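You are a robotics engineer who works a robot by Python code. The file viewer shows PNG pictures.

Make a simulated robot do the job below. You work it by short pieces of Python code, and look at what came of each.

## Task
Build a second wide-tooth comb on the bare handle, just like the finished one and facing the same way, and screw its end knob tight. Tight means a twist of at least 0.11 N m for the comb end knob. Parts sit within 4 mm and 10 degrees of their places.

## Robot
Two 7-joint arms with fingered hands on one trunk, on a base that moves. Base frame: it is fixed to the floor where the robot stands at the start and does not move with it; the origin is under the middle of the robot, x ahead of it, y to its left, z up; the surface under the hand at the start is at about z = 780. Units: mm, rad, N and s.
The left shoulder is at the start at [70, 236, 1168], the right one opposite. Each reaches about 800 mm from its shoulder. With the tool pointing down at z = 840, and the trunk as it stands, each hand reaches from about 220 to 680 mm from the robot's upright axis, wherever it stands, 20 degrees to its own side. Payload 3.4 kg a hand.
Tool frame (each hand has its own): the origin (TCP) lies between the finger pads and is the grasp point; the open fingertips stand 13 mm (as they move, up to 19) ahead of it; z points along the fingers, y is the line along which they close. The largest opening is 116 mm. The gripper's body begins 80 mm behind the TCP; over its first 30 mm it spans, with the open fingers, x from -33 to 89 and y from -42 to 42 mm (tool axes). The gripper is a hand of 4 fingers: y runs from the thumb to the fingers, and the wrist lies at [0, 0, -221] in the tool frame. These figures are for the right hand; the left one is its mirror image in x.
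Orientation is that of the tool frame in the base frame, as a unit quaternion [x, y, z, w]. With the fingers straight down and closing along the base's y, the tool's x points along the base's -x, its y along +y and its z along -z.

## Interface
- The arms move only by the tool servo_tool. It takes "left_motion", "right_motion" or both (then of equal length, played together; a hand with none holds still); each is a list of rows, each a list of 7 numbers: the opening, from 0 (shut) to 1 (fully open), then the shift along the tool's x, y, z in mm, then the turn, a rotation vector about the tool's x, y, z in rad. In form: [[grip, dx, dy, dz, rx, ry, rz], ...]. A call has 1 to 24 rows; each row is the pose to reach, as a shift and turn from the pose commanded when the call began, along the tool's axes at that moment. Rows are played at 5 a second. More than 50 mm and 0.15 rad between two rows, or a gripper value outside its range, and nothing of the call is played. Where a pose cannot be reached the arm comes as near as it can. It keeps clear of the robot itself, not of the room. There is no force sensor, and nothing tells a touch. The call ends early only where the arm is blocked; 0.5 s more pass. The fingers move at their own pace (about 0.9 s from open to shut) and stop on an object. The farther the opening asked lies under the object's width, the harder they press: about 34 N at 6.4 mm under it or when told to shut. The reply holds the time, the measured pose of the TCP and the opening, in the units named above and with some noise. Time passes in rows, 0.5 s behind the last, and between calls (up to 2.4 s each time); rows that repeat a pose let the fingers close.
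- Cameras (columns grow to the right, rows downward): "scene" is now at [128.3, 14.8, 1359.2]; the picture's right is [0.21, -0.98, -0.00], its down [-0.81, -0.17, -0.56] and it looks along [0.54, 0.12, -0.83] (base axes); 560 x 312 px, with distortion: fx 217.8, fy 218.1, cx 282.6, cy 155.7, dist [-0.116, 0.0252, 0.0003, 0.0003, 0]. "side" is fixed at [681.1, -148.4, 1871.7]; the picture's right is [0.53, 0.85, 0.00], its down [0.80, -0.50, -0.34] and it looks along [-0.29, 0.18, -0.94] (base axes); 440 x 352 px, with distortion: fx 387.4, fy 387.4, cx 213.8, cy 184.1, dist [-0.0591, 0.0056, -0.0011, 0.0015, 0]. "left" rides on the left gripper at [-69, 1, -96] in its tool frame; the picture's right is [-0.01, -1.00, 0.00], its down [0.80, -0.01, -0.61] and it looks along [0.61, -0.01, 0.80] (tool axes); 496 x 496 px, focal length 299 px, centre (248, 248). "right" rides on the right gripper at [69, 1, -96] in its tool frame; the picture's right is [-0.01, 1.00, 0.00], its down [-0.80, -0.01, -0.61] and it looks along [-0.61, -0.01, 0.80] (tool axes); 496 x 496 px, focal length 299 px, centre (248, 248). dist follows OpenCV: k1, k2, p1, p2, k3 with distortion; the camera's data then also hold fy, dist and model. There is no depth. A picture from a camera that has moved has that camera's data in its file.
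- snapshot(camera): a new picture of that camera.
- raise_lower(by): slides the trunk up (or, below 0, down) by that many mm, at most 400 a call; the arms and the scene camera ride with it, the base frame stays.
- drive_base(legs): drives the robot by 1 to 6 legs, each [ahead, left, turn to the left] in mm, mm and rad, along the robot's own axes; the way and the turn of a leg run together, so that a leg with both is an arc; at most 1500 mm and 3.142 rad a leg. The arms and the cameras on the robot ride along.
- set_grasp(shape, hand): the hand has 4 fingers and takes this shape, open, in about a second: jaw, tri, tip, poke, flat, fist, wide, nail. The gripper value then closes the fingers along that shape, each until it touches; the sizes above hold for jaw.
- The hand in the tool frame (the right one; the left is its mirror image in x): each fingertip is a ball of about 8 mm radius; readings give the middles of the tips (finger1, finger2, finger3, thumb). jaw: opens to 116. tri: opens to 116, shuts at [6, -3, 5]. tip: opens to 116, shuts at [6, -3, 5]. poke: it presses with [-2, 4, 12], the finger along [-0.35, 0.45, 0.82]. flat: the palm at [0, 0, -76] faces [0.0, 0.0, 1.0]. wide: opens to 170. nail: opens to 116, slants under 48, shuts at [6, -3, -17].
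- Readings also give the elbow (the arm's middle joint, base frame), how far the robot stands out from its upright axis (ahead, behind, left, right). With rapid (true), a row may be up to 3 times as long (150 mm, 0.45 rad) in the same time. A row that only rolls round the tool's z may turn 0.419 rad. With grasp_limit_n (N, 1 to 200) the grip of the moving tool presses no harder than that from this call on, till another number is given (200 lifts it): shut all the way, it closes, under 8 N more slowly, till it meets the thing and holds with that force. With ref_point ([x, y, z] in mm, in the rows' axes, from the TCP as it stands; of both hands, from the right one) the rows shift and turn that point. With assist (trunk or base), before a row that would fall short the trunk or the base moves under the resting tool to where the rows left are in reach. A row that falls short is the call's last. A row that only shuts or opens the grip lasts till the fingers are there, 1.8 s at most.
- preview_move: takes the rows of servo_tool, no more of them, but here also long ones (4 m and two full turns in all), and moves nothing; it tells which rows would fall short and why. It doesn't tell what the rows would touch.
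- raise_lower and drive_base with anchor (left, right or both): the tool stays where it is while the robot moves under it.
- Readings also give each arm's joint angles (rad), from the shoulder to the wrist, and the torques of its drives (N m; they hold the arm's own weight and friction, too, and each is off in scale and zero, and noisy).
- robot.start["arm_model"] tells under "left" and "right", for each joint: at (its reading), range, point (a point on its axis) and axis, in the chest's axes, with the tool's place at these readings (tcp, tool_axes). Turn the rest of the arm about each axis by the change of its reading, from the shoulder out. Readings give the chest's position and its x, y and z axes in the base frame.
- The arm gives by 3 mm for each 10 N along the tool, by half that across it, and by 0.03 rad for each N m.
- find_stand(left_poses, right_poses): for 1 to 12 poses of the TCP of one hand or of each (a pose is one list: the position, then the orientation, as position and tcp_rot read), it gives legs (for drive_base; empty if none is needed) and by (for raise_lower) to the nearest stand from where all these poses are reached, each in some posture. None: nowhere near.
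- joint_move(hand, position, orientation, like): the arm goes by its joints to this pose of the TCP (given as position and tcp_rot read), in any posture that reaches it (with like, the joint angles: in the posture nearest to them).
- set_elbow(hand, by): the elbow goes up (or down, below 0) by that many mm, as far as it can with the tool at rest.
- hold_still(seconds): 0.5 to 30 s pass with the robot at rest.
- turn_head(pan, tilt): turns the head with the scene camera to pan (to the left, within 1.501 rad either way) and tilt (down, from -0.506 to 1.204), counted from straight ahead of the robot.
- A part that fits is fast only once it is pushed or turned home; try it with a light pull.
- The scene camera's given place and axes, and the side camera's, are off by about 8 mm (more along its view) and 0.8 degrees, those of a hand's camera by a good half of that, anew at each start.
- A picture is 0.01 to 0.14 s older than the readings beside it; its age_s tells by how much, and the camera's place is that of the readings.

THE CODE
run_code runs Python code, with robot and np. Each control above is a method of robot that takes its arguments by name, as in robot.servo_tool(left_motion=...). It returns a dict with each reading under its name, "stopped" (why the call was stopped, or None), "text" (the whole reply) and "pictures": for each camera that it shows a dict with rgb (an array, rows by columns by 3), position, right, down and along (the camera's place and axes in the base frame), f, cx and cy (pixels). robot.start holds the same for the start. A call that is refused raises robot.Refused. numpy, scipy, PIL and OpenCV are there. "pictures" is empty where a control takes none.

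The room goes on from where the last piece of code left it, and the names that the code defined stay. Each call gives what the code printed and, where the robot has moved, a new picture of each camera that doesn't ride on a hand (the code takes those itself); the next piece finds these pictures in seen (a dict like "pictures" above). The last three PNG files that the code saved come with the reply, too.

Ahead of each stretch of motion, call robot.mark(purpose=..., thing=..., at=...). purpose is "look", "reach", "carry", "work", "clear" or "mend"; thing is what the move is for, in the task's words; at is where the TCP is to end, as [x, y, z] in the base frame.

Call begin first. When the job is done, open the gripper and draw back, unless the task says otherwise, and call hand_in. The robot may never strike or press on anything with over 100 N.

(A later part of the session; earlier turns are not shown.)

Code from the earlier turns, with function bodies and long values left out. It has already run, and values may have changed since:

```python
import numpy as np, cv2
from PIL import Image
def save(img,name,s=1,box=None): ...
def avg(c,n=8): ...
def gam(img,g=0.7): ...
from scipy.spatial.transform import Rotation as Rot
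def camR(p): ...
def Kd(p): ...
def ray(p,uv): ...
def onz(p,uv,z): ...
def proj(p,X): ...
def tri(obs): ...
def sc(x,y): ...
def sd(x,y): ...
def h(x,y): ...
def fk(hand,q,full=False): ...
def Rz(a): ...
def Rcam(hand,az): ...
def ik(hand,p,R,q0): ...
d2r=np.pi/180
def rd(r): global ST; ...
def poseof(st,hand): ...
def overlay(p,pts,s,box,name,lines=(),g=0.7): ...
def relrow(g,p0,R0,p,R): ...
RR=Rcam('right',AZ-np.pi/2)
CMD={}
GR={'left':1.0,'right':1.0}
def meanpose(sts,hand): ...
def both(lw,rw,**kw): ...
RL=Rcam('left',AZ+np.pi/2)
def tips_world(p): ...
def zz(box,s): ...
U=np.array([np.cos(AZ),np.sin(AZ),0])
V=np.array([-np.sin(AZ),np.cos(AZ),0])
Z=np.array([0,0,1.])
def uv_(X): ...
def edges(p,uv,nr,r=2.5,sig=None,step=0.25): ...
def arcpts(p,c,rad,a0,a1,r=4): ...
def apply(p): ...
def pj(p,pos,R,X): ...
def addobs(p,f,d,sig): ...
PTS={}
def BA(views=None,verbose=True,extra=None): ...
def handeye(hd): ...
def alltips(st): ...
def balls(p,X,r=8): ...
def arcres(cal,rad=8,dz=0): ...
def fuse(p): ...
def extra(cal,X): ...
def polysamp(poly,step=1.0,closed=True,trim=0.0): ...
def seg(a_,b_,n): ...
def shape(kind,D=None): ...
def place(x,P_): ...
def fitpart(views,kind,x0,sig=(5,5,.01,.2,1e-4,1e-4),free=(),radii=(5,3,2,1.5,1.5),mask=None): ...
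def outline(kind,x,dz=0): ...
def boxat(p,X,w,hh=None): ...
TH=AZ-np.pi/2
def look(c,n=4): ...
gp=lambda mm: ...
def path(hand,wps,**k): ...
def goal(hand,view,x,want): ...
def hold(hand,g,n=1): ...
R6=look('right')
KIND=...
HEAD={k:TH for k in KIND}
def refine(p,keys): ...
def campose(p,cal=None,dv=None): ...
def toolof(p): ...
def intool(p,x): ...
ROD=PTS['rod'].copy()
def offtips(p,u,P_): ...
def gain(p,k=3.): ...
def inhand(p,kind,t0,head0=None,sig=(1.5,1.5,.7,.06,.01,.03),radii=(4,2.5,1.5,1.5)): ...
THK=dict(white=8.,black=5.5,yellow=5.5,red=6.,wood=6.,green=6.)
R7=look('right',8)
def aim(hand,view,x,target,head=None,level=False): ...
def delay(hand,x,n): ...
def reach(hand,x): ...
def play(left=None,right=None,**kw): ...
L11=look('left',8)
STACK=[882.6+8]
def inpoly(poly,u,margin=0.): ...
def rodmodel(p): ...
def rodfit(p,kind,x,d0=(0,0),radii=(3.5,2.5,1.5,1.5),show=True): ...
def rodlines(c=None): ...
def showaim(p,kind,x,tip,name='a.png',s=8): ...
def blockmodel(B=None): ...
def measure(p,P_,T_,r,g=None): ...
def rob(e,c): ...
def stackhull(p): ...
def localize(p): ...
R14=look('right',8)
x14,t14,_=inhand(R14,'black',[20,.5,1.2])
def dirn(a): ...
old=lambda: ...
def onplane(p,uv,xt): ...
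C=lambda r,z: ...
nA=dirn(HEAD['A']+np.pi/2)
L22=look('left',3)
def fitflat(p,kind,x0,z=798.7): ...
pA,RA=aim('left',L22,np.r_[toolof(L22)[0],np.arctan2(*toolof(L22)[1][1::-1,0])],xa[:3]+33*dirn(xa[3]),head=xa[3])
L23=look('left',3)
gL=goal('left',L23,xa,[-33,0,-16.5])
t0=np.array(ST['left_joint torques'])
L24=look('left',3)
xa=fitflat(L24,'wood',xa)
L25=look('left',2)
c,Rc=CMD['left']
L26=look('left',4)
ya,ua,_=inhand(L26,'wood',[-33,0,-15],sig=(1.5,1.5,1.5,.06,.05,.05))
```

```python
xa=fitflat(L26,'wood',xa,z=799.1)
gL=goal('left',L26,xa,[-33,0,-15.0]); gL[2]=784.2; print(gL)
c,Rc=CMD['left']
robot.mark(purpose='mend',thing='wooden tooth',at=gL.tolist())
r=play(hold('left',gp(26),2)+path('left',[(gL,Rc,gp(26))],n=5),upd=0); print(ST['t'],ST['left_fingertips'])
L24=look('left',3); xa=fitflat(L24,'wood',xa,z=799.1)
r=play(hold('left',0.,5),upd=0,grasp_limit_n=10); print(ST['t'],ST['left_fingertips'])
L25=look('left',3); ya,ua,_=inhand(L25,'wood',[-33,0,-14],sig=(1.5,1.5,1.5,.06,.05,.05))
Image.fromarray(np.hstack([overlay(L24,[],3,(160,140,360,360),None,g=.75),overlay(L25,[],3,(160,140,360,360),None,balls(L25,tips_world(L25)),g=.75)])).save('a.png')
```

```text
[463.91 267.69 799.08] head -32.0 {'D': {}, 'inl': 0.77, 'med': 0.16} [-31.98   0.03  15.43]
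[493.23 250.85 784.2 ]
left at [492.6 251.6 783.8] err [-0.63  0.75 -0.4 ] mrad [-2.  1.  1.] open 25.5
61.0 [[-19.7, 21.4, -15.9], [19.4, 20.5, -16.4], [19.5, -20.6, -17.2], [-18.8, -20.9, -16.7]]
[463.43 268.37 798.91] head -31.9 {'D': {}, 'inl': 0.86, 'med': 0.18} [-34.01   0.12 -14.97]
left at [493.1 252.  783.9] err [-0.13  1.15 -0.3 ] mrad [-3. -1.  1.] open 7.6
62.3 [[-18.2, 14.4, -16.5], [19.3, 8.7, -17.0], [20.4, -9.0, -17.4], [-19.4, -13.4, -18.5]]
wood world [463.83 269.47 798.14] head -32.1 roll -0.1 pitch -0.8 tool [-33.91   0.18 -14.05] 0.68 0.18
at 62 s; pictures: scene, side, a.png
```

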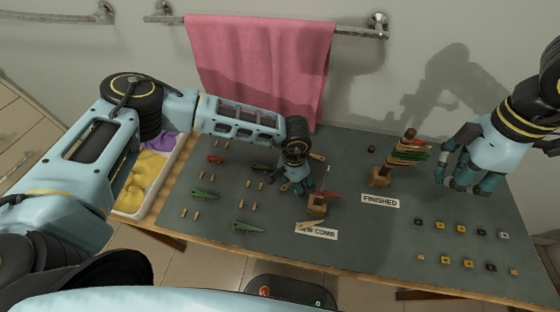

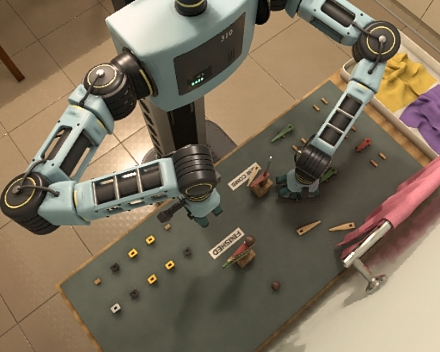

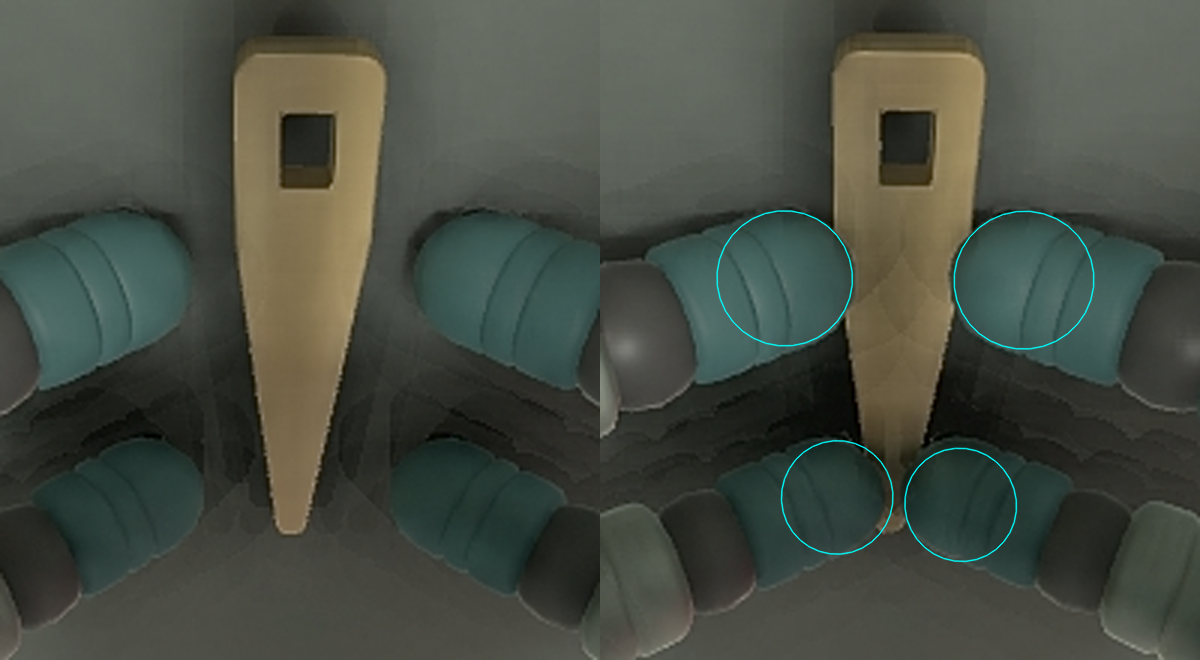

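```python
r=rd(robot.hold_still(seconds=1.0)); print(ST['t'],ST['left_position'],ST['left_opening'],ST['left_fingertips'],ST['left_joint torques'])
L25=look('left',3); ya,ua,_=inhand(L25,'wood',[-34,0,-14.5],sig=(1.5,1.5,1.5,.06,.05,.05))
overlay(L25,[],6,(180,140,340,340),'a.png',balls(L25,tips_world(L25)),g=.6)
```

```text
63.3 [492.2, 251.2, 785.6] 7.7 [[-19.3, 11.6, -18.0], [19.7, 7.4, -19.4], [18.8, -6.1, -19.4], [-18.5, -11.9, -18.7]] [9.2, 0.14, 5.84, -0.93, -0.07, 0.22, 0.05]
wood world [463.75 268.94 797.58] head -32.0 roll -1.0 pitch -1.6 tool [-33.74  -0.3  -12.68] 0.68 0.18
at 63 s; pictures: scene, side, a.png
```

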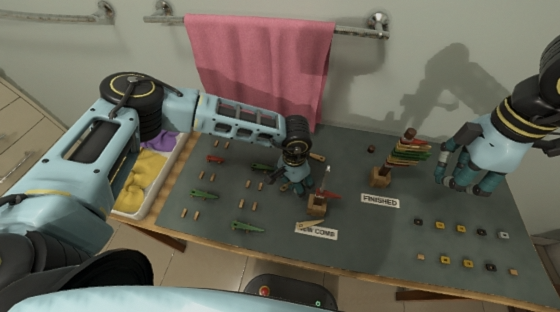

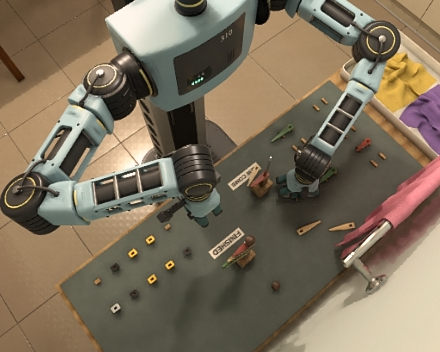

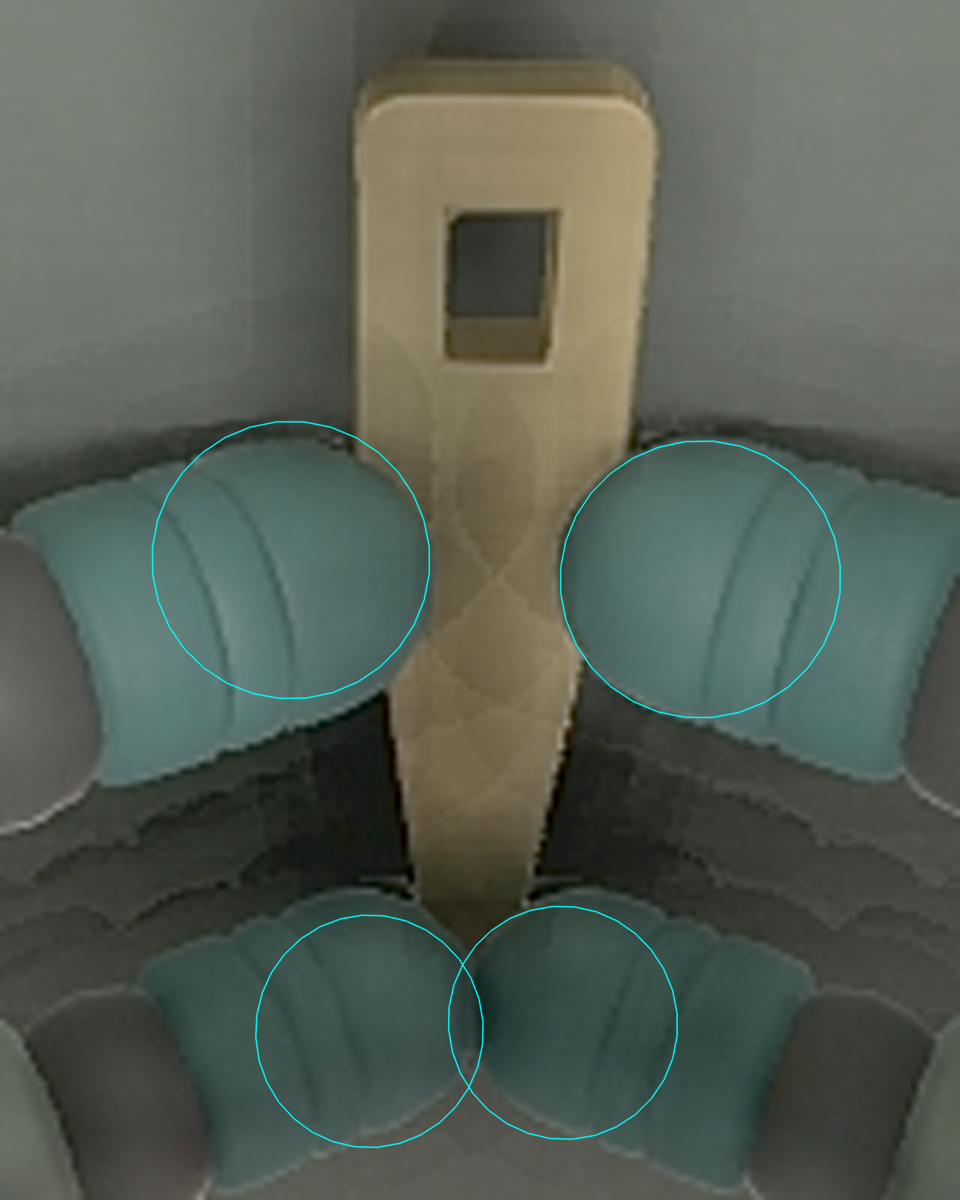

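```python
c,Rc=CMD['left']
robot.mark(purpose='carry',thing='wooden tooth',at=(c+[0,0,28]).tolist())
r=play([(c+[0,0,z],Rc,0.) for z in (2,5,9,15,22,28)],upd=0); print(ST['t'],ST['left_fingertips'])
L26=look('left',4); ya,ua,_=inhand(L26,'wood',[-34,0,-12.5],sig=(1.5,1.5,1.5,.06,.05,.05))
overlay(L26,[],5,(180,120,340,340),'a.png',outline('wood',ya),g=.6)
```

```text
left at [493.5 250.4 811. ] err [ 0.27 -0.45 -1.2 ] mrad [-3. -1.  1.] open 5.2
65.1 [[-19.0, 11.1, -18.4], [18.8, 6.5, -18.7], [19.1, -7.0, -17.6], [-18.9, -10.8, -17.9]]
wood world [464.16 268.25 822.84] head -31.7 roll -0.3 pitch -1.6 tool [-33.96  -0.04 -11.58] 0.59 0.2
at 65 s; pictures: scene, side, a.png
```

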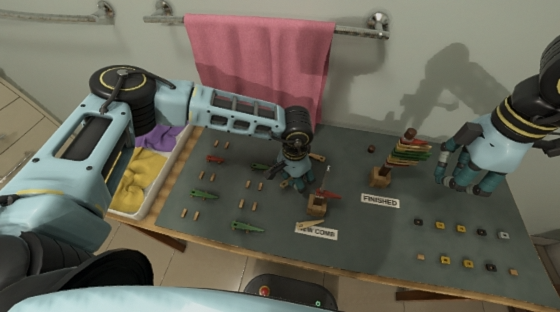

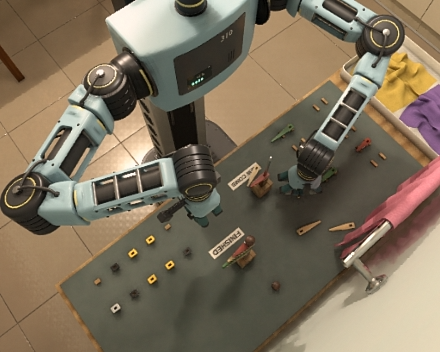

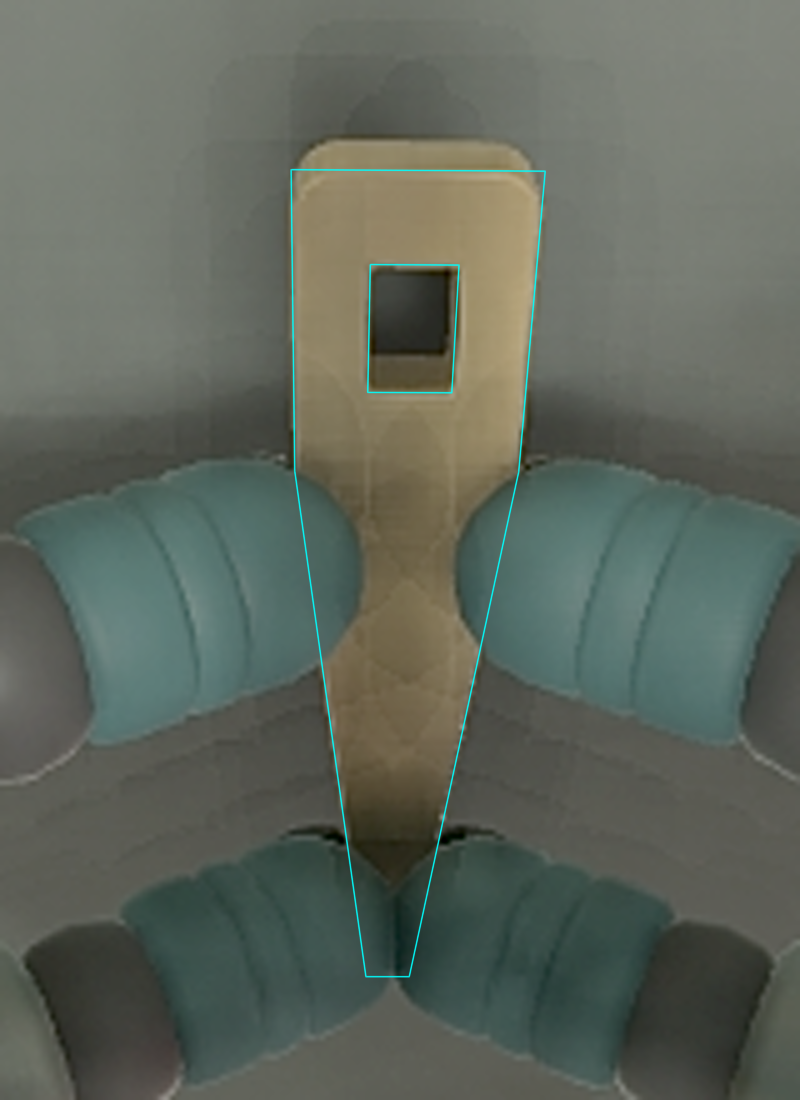

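```python
WLlow=ROD+180*V+10*U; WLlow[2]=835
def overrod(hand,view,x,kind,gap=3.):
    pt,Rt=aim(hand,view,x,ROD+[0,0,gap+THK[kind]]); s=1 if hand=='left' else -1
    return pt,Rt,[(pt+s*14*V+[0,0,20],Rt,0.),(pt,Rt,0.)]
pR,RRc,wp=overrod('right',R14,x14,'black')
pL,RLc=aim('left',L26,ya,WLlow+34*V+[0,0,11.6])
c,Rc=CMD['left']
wl=path('left',[(c+12*nA+[0,0,15],Rc,0.),(pL,RLc,0.)],rnd=10,n=9)
wr=delay('right',path('right',wp,rnd=5,n=9),3)
print(np.array([w[0] for w in wr]).round().tolist(),np.array([w[0] for w in wl]).round().tolist())
robot.mark(purpose='carry',thing='black spacer',at=pR.tolist())
r=play(wl,wr,upd=0); print(ST['t'],ST['left_fingertips'])
L27=look('left',4); ya,ua,_=inhand(L27,'wood',ua,sig=(1.5,1.5,1.5,.06,.05,.05))
R27=look('right',8); localize(R27); x27,t27,_=inhand(R27,'black',t14); tip=rodfit(R27,'black',x27); showaim(R27,'black',x27,tip,s=6)
```

```text
[[461.0, -47.0, 1047.0], [461.0, -47.0, 1047.0], [461.0, -47.0, 1047.0], [459.0, -34.0, 1047.0], [456.0, -7.0, 1047.0], [452.0, 27.0, 1047.0], [448.0, 61.0, 1047.0], [445.0, 95.0, 1046.0], [441.0, 128.0, 1046.0], [437.0, 162.0, 1046.0], [435.0, 179.0, 1035.0], [434.0, 186.0, 1026.0]] [[497.0, 259.0, 823.0], [491.0, 271.0, 828.0], [479.0, 283.0, 829.0], [467.0, 296.0, 831.0], [456.0, 308.0, 832.0], [444.0, 321.0, 833.0], [432.0, 334.0, 835.0], [424.0, 342.0, 836.0], [420.0, 346.0, 836.0]]
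left at [421.6 347.5 834.2] err [ 1.13  1.07 -1.76] mrad [-0.  3.  3.] open 5.2
right at [ 435.   188.5 1023. ] err [ 0.96  2.94 -3.22] mrad [-5. -3.  4.] open 6.2
69.0 [[-19.0, 11.1, -18.4], [18.8, 6.5, -18.7], [19.1, -7.0, -17.6], [-18.9, -10.8, -17.9]]
wood world [415.96 381.15 846.25] head -82.3 roll 0.5 pitch 0.5 tool [-34.07   0.06 -11.55] 0.67 0.18
dv [-0.5   0.38  0.03] [ 0.26  0.32 -0.1 ] n 56
black world [ 437.63  168.5  1022.45] head -82.8 roll 0.0 pitch -2.2 tool [20.09 -0.5   1.09] 0.57 0.19
rod tip off [0.25 0.58] n 76 2 | hole - rod (u,v): 4.41 1.18 gap 0.0
at 69 s; pictures: scene, side, a.png
```

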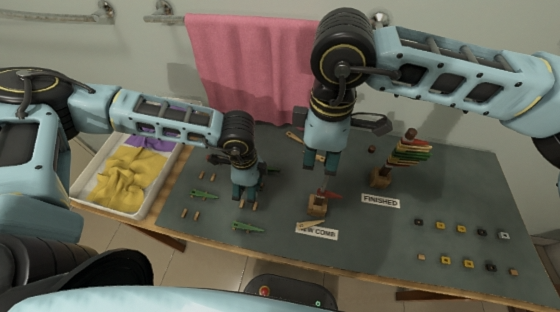

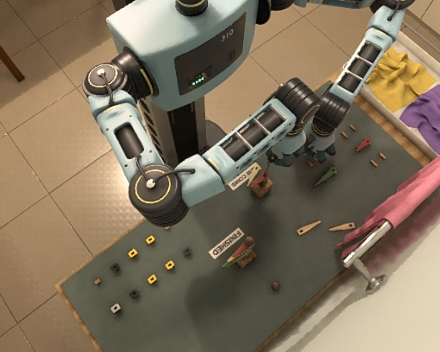

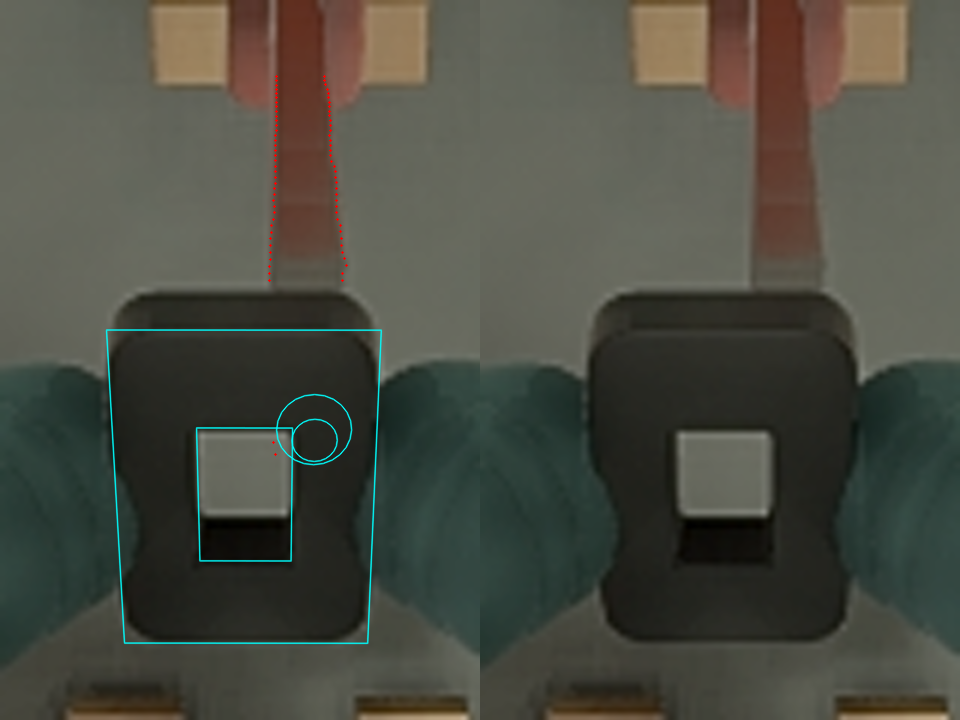

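```python
def sight(hand,kind,t0,name='a.png',s=6,**k):
    p=look(hand,8); localize(p); x,t,_=inhand(p,kind,t0,**k); tip=rodfit(p,kind,x)
    if name: showaim(p,kind,x,tip,name,s)
    return p,x,t,tip
R28,x28,t28,tip=sight('right','black',t14,None)
pR,RRc=aim('right',R28,x28,np.r_[tip[:2],ROD[2]+3+5.5]); c=CMD['right'][0]
robot.mark(purpose='carry',thing='black spacer',at=pR.tolist())
r=play(right=[(c+[0,0,2.5],RRc,0.),((c+pR)/2+[0,0,2.5],RRc,0.),(pR+[0,0,.5],RRc,0.),(pR,RRc,0.)],upd=0)
R28,x28,t28,tip=sight('right','black',t14)
```

```text
dv [-0.5   0.38  0.02] [ 0.26  0.32 -0.1 ] n 56
black world [ 437.63  168.51 1022.44] head -82.8 roll 0.0 pitch -2.2 tool [20.09 -0.5   1.09] 0.56 0.19
rod tip off [0.26 0.44] n 76 1 | hole - rod (u,v): 4.40 1.33 gap 0.0
right at [ 429.6  186.2 1026.4] err [-0.2   2.52 -2.79] mrad [-5. -3.  2.] open 6.2
dv [-0.39  0.36 -0.28] [ 0.23  0.26 -0.14] n 57
black world [ 432.49  165.6  1026.08] head -82.7 roll -0.0 pitch 2.0 tool [21.01 -0.52  0.48] 0.46 0.21
rod tip off [-0.18  0.22] n 74 18 | hole - rod (u,v): -0.62 -0.68 gap 3.7
at 70 s; pictures: scene, side, a.png
```

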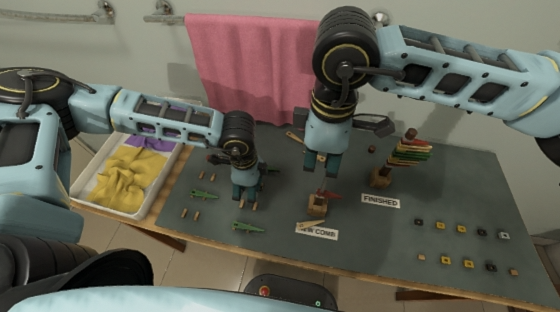

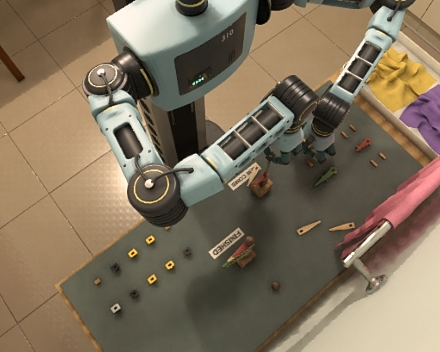

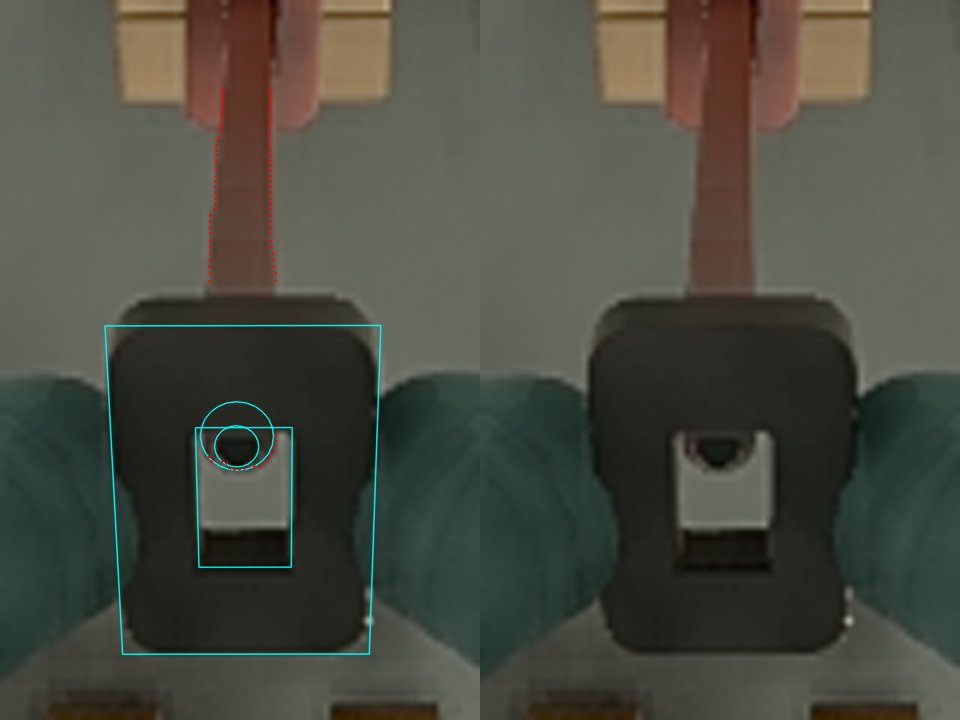

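```python
def resync(hand,view): CMD[hand]=(toolof(view)[0],Rot.from_matrix([CMD[hand][1],toolof(view)[1]]).mean().as_matrix())
def threadrows(hand,view,x,tip,zend,g=gp(28),k=0.9):
    resync(hand,view); pt,Rt=aim(hand,view,x,np.r_[tip[:2],x[2]]); c=CMD[hand][0]; pt=c+k*(pt-c)
    D=c[2]-zend; zs=[z for z in (0.8,3,6.5,11,16,22,29,38,49,60,69) if z<D-4]+[D-2,D]
    rows=[(pt-[0,0,z],Rt,0.) for z in zs]
    return rows+[rows[-1]]+[(rows[-1][0],Rt,g)]*3
def after(hand,rows,wps,**k):
    "rows, followed by a path from their end"
    keep=CMD[hand]; CMD[hand]=rows[-1][:2]; out=list(rows)+path(hand,wps,**k); CMD[hand]=keep; return out
def tospacer(c,key):
    tgt=PTS[key]+19*V; tgt[2]=829; g=gp(28); top=np.r_[c[:2],1040]
    mid=np.r_[(ROD-150*V+25*U)[:2],1020]
    via=tgt+[0,0,55]+(28*U+8*V if key in('n1','n2') else 8*V)
    return [(top,RR,g),(mid,RR,g),(via,RR,g),(tgt,RR,g)]
rows=threadrows('right',R28,x28,tip,951)
robot.mark(purpose='carry',thing='black spacer',at=rows[-1][0].tolist())
r=play(right=rows,upd=0); STACK.append(STACK[-1]+5.5)
Rr=look('right',2)
wr=path('right',tospacer(CMD['right'][0],'n2'),rnd=12); print(reach('right',wr))
robot.mark(purpose='reach',thing='yellow spacer',at=wr[-1][0].tolist())
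r=play(right=wr)
def seespacer(key):
    p=look('right',4); x,i=fitpart([gain(p,2)],KIND[key],[*PTS[key],TH],sig=(3,3,.7,.01,1e-4,1e-4),mask=offtips); print(key,x[:3],i,intool(p,x)[0]); return p,x
R29,xs=seespacer('n2')
Image.fromarray(np.hstack([overlay(Rr,[],3,(190,60,310,260),None,g=.7),overlay(R29,[],3,(160,60,340,260),None,outline('yellow',xs),g=.7)])).save('a.png')
```

```text
right at [430.3 187.1 950.8] err [ 0.65  0.07 -0.2 ] mrad [-4. -2.  1.] open 28.2
[375 379 382 365 348 337 328 308 288 273 264 261 260 259 260]
right at [ 393.5 -166.5  829.8] err [-0.99 -3.92  0.8 ] mrad [-6.  5. -3.] open 28.2
n2 [ 396.52 -181.44  805.03] {'D': {}, 'inl': 0.84, 'med': 0.28} [14.93 -0.7  24.67]
at 78 s; pictures: scene, side, a.png
```

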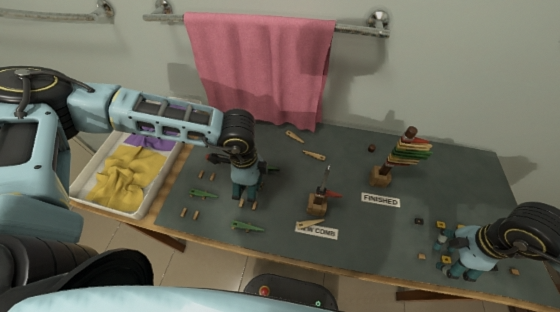

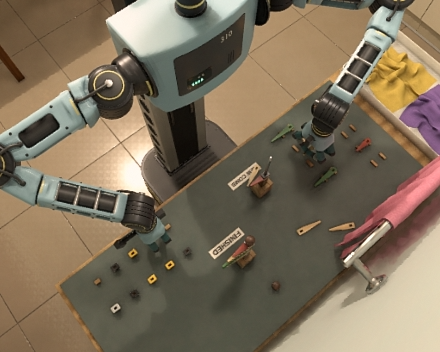

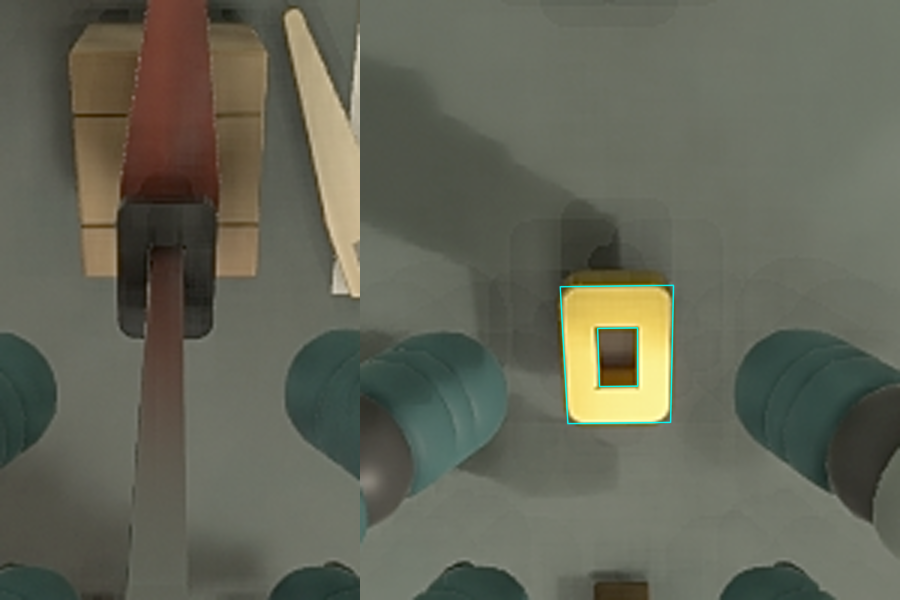

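```python
OFF={'left':np.array([-1.,0,0]),'right':np.array([-.4,1.1,.6])}
_p2=play
def play(left=None,right=None,**kw):
    kw['upd']=0; return _p2(left,right,**kw)
def resync(hand,view): pass
def overrod(hand,view,x,kind,gap=4.):
    pm,Rm=toolof(view); dR=Rz((TH-x[3]+np.pi)%(2*np.pi)-np.pi)
    pt=ROD+[0,0,gap+THK[kind]]-dR@(x[:3]-pm)-OFF[hand]; Rt=dR@CMD[hand][1]; s=1 if hand=='left' else -1
    return pt,Rt,[(pt+s*(95 if hand=='left' else 70)*V+[0,0,20],Rt,0.),(pt+s*10*V+[0,0,19],Rt,0.),(pt,Rt,0.)]
def soft(rows):
    "a slower last step"
    return rows[:-1]+[(0.3*rows[-2][0]+0.7*rows[-1][0],rows[-1][1],rows[-1][2]),rows[-1]]
def learn(hand,view):
    OFF[hand]=toolof(view)[0]-CMD[hand][0]; print('OFF',hand,OFF[hand])
def grabrows(hand,view,x,want,g):
    pt=goal(hand,view,x,want); rows=path(hand,[(pt,CMD[hand][1],g)],n=4)
    return rows+[rows[-1]]+[(pt,CMD[hand][1],0.)]*5
L28=look('left',4); ya,ua,_=inhand(L28,'wood',ua,sig=(1.5,1.5,1.5,.06,.05,.05))
pL,RLc,wp=overrod('left',L28,ya,'wood',4.5); c=CMD['left'][0]
wl=soft(path('left',[(c+[0,0,60]-15*V,RLc,0.)]+wp,rnd=6,vmax=38))
wr=grabrows('right',R29,xs,[19,0,1.8],gp(28))
print(np.array([w[0] for w in wl]).round().tolist(),wr[-1][0])
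robot.mark(purpose='carry',thing='wooden tooth',at=pL.tolist())
r=play(wl,wr,grasp_limit_n=10); print(ST['t'],ST['left_fingertips'],ST['right_fingertips'])
WS=(1.5,1.5,1.,.06,.03,.03)
L29,y29,u29,tip=sight('left','wood',ua,sig=WS); learn('left',L29)
R30=look('right',4); x30,t30,_=inhand(R30,'yellow',[19,0,1.5])
overlay(R30,[],3,(170,140,330,240),'b.png',outline('yellow',x30),g=.7)
```

```text
wood world [414.6 378.5 846. ] head -82.0 roll 2.1 pitch -0.0 tool [-33.98   0.53 -11.25] 0.66 0.17
[[421.0, 343.0, 850.0], [422.0, 336.0, 879.0], [423.0, 319.0, 912.0], [424.0, 297.0, 942.0], [425.0, 275.0, 972.0], [426.0, 252.0, 1002.0], [427.0, 230.0, 1031.0], [431.0, 195.0, 1036.0], [436.0, 158.0, 1035.0], [438.0, 138.0, 1027.0], [439.0, 134.0, 1019.0], [439.0, 132.0, 1016.0]] [ 394.23 -160.08  806.44]
left at [ 438.8  133.5 1015.6] err [-0.01  1.01 -0.54] mrad [-1. -1.  2.] open 4.4
right at [ 395.2 -160.   809.3] err [0.97 0.08 2.86] mrad [-4.  3. -2.] open 8.2
81.9 [[-19.0, 11.1, -18.4], [18.8, 6.5, -18.7], [18.4, -6.8, -18.2], [-19.2, -11.0, -17.4]] [[19.2, 14.8, 3.7], [-20.0, 5.1, 3.5], [-19.0, -6.1, 2.5], [19.4, -11.5, 4.3]]
dv [-0.18 -0.16 -0.36] [-0.11  0.12  0.03] n 67
wood world [ 434.77  167.61 1025.9 ] head -83.4 roll -0.0 pitch -0.2 tool [-34.32  -0.48 -11.15] 0.68 0.16
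rod tip off [-0.05  0.03] n 69 11 | hole - rod (u,v): 1.76 1.22 gap 3.0
OFF left [-0.47  0.97 -1.33]
yellow world [ 397.04 -179.71  808.11] head -81.7 roll 0.0 pitch 2.3 tool [19.91  1.32  1.09] 0.57 0.34
at 82 s; pictures: scene, side, a.png, b.png
```

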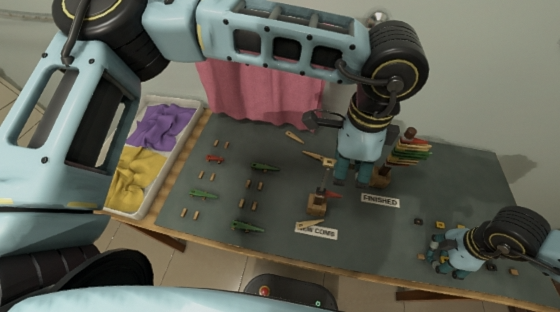

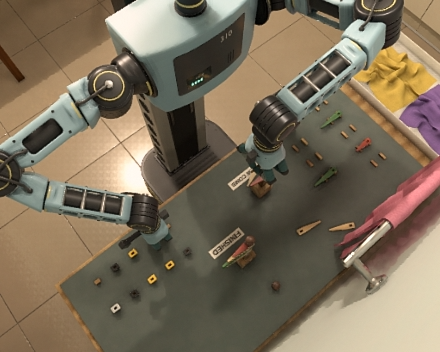

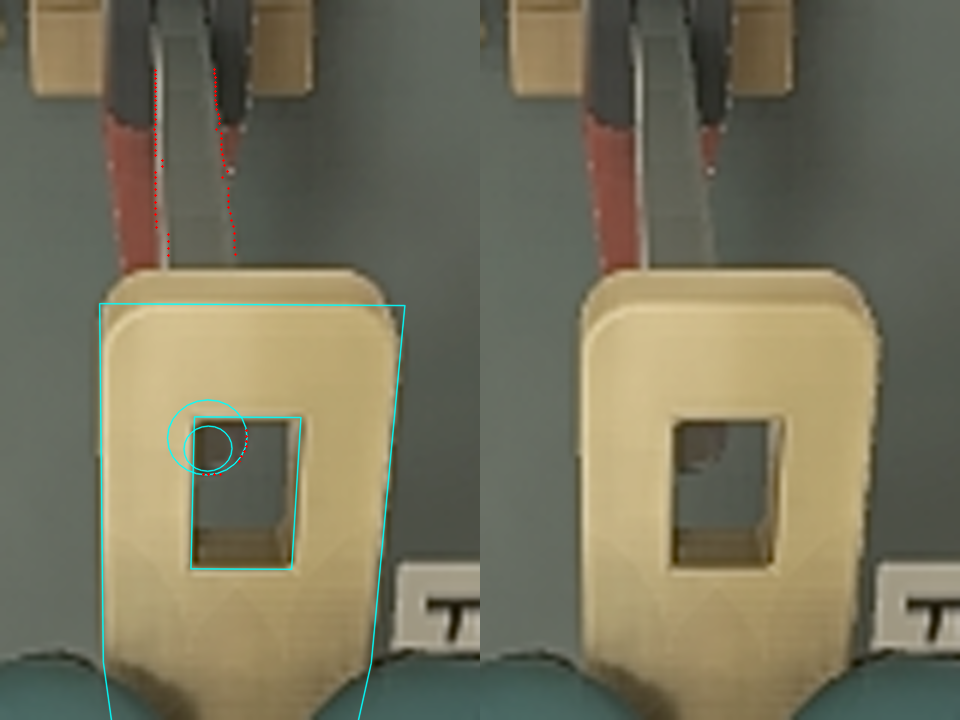

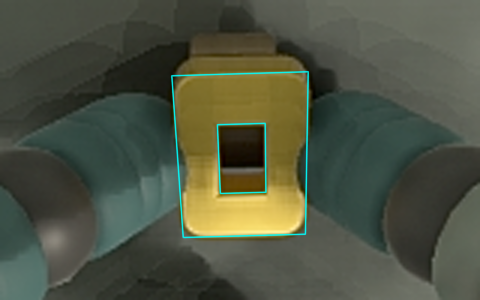

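```python
rows=threadrows('left',L29,y29,tip,952,k=0.8); rows=[rows[0]]+rows
robot.mark(purpose='carry',thing='wooden tooth',at=rows[-1][0].tolist())
r=play(rows); print(ST['left_fingertips'])
Lr=look('left',2); STACK.append(STACK[-1]+6)
overlay(Lr,[],3,(150,40,370,380),'a.png',g=.7)
```

```text
left at [437.3 132.5 951.6] err [-0.58  1.12 -0.4 ] mrad [ 1. -1. -1.] open 27.8
[[-19.0, 22.4, -16.8], [19.1, 22.8, -17.4], [18.8, -21.7, -17.0], [-19.0, -22.4, -17.7]]
at 86 s; pictures: scene, side, a.png
```

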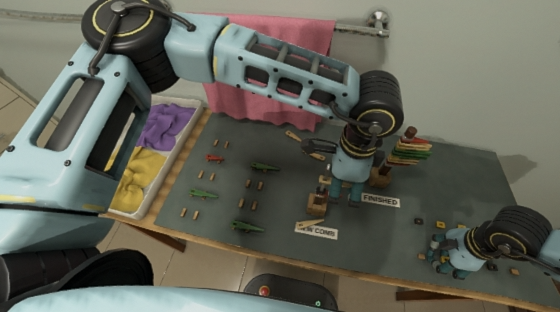

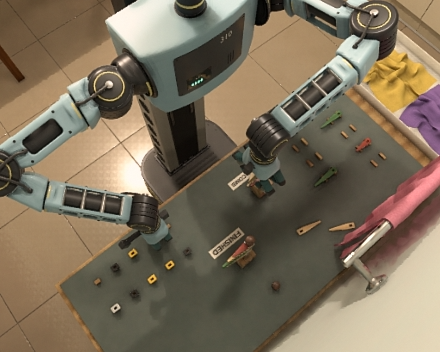

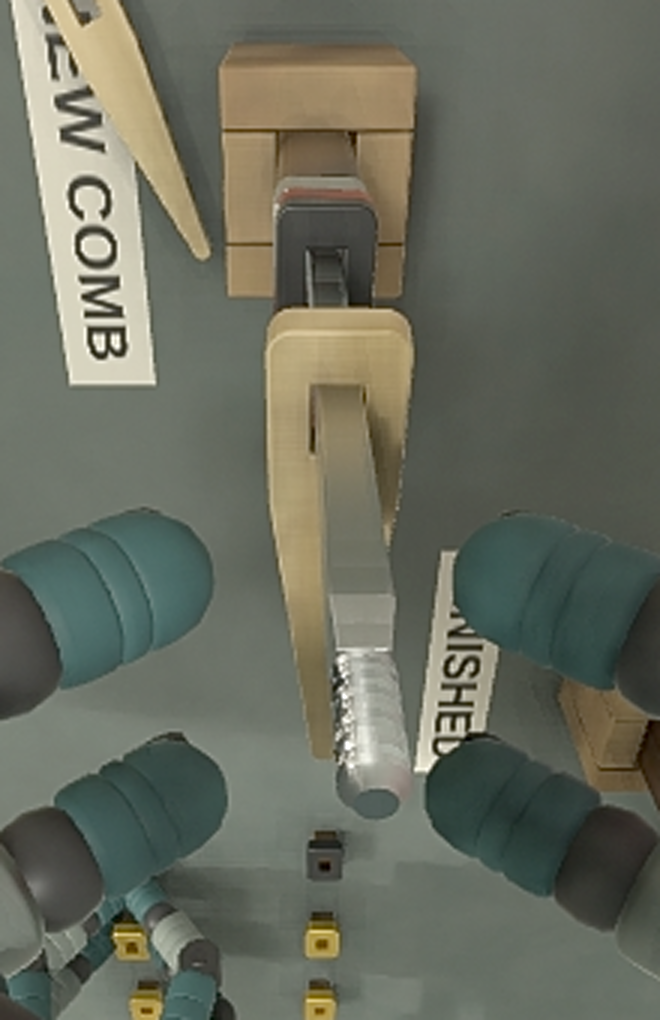

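```python
xb,i=fitpart([R6,L11,R7],'wood',[*PTS['B'],HEAD['B']],sig=(2,2,.7,.05,1e-4,1e-4)); print(xb,xb[3]/d2r,i)
def pickpose(x,d,z):
    "left TCP d mm from the hole toward the tip, camera on the root side"
    Rt=Rz(x[3]-TH)@RL; return np.r_[(x[:3]+d*dirn(x[3]))[:2],z],Rt
pB,RB=pickpose(xb,-13,802); c,Rc=CMD['left']
wl=soft(path('left',[(np.r_[c[:2],1035],Rc,gp(28)),(np.r_[(pB-6*dirn(xb[3]))[:2],1035],RB,gp(28)),(pB-4*dirn(xb[3])+[0,0,60],RB,gp(28)),(pB,RB,gp(28))],rnd=9,vmax=38))
print(np.array([[(w[0]-ROD)@U,(w[0]-ROD)@V,w[0][2]] for w in wl]).round().tolist())
robot.mark(purpose='reach',thing='wooden tooth',at=pB.tolist())
r=play(wl)
L31=look('left',3); xb=fitflat(L31,'wood',xb,z=799.1)
overlay(L31,[],2,(0,100,496,440),'a.png',outline('wood',xb),g=.7)
```

```text
[374.61 190.67 797.75  -1.02   0.    -0.  ] -58.64661246373827 {'D': {}, 'inl': 0.91, 'med': 0.16}
[[0.0, -35.0, 966.0], [0.0, -35.0, 995.0], [-1.0, -34.0, 1029.0], [-16.0, -13.0, 1035.0], [-35.0, 12.0, 1035.0], [-54.0, 38.0, 1035.0], [-63.0, 49.0, 1015.0], [-63.0, 49.0, 980.0], [-62.0, 48.0, 944.0], [-62.0, 48.0, 908.0], [-62.0, 47.0, 873.0], [-61.0, 46.0, 837.0], [-61.0, 44.0, 814.0], [-60.0, 44.0, 806.0], [-60.0, 44.0, 802.0]]
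left at [365.7 201.5 801.9] err [-2.14 -0.28 -0.1 ] mrad [ 2. -1. -3.] open 27.9
[373.06 191.89 799.26] head -58.7 {'D': {}, 'inl': 0.86, 'med': 0.18} [12.33 -1.74  2.72]
at 90 s; pictures: scene, side, a.png
```

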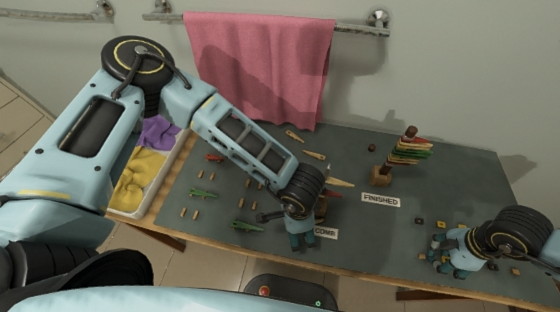

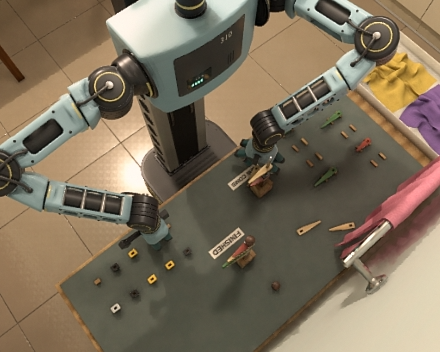

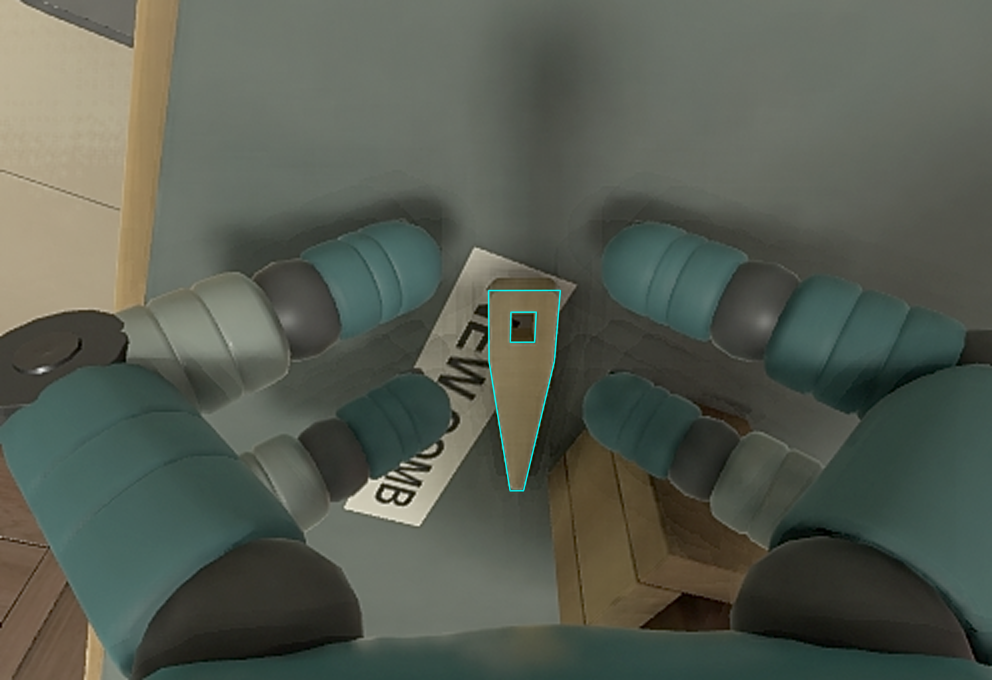

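```python
gL=goal('left',L31,xb,[12,0,-15.0]); gL[2]=784.3; print(gL-CMD['left'][0])
robot.mark(purpose='reach',thing='wooden tooth',at=gL.tolist())
r=play(path('left',[(gL,CMD['left'][1],gp(28))],n=5))
L32=look('left',2); xb=fitflat(L32,'wood',xb,z=799.1)
r=play(hold('left',0.,1),grasp_limit_n=10); print(ST['t'],ST['left_fingertips'])
r=rd(robot.hold_still(seconds=0.8)); print(ST['t'],ST['left_position'],ST['left_fingertips'])
L33=look('left',3); yb,ub,_=inhand(L33,'wood',[12,0,-13.5],sig=WS)
overlay(L33,[],5,(180,190,340,370),'a.png',outline('wood',yb),g=.6)
```

```text
[  1.65   0.62 -17.7 ]
left at [369.1 202.4 785.2] err [-0.4  0.   0.9] mrad [ 2. -1. -3.] open 27.9
[374.16 191.36 799.43] head -58.6 {'D': {}, 'inl': 0.93, 'med': 0.16} [ 12.06   1.51 -14.68]
left at [369.4 203.  786.6] err [-0.1  0.6  2.3] mrad [-1. -2. -0.] open 2.1
92.9 [[-19.5, 7.1, -18.0], [18.9, 10.8, -19.5], [19.1, -10.4, -19.4], [-19.3, -6.1, -17.8]]
93.7 [369.4, 203.0, 786.9] [[-19.0, 6.3, -18.1], [18.9, 10.8, -19.5], [19.1, -10.4, -19.4], [-19.7, -4.1, -19.5]]
wood world [375.2  192.05 799.67] head -59.3 roll -0.4 pitch -0.1 tool [ 11.89   0.1  -13.3 ] 0.76 0.12
at 94 s; pictures: scene, side, a.png
```

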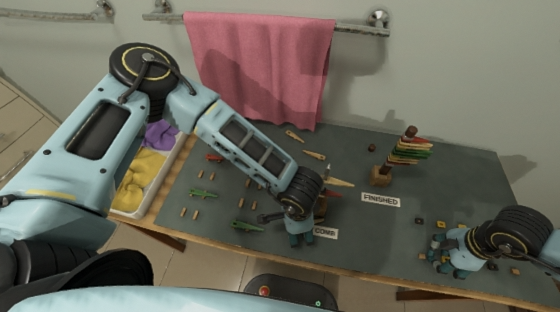

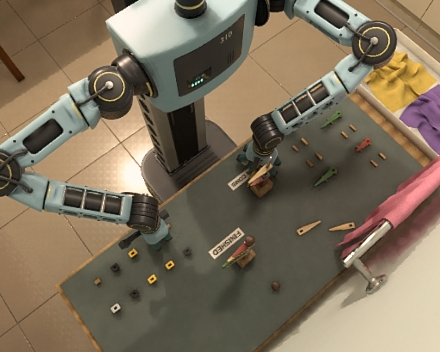

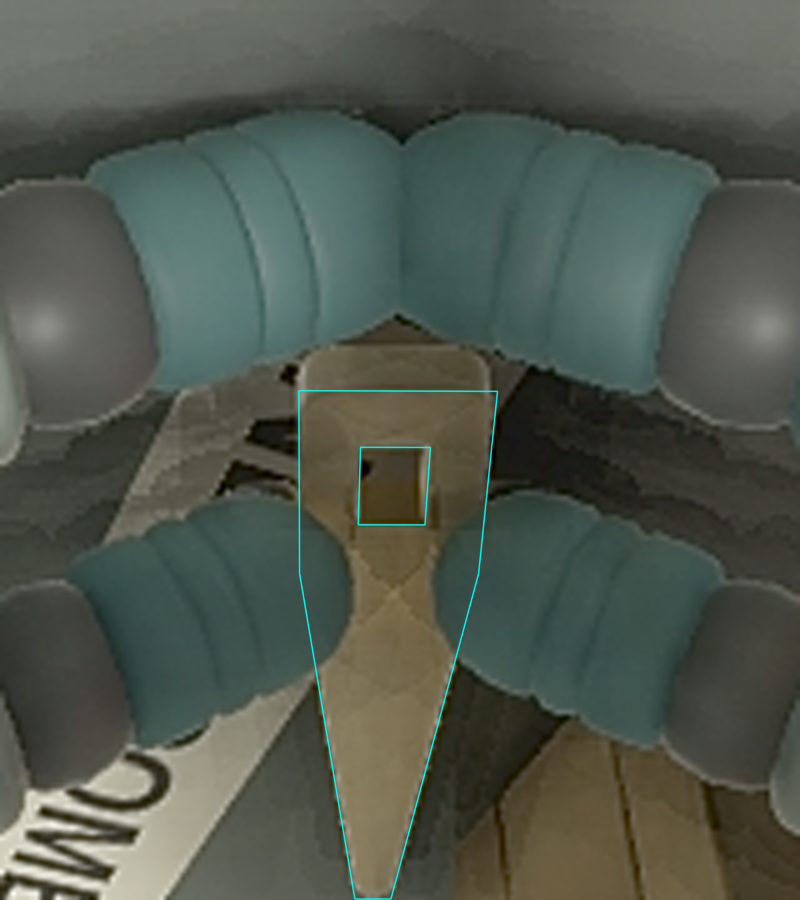

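```python
c,Rc=CMD['left']; dB=dirn(xb[3]); nB=dirn(xb[3]+np.pi/2)
robot.mark(purpose='carry',thing='wooden tooth',at=(c+[0,0,28]-8*dB).tolist())
r=play([(c+[0,0,z]-e*dB-e*.3*nB,Rc,0.) for z,e in ((2,0),(5,0),(9,1),(15,3),(22,6),(28,8))]); print(ST['t'],ST['left_fingertips'])
L34=look('left',4); yb,ub,_=inhand(L34,'wood',ub,sig=(1.5,1.5,1.5,.06,.05,.15))
overlay(L34,[],5,(180,190,340,390),'a.png',outline('wood',yb),g=.6)
```

```text
left at [363.6 207.5 810.8] err [ 0.32 -0.48 -1.5 ] mrad [ 0.  0. -0.] open 0.6
95.3 [[-19.0, 6.3, -18.1], [19.4, 10.4, -17.6], [19.1, -10.5, -18.0], [-19.7, -4.1, -19.5]]
wood world [369.87 197.33 824.02] head -59.2 roll -0.6 pitch 0.6 tool [ 11.92   0.12 -12.93] 0.73 0.18
at 95 s; pictures: scene, side, a.png
```

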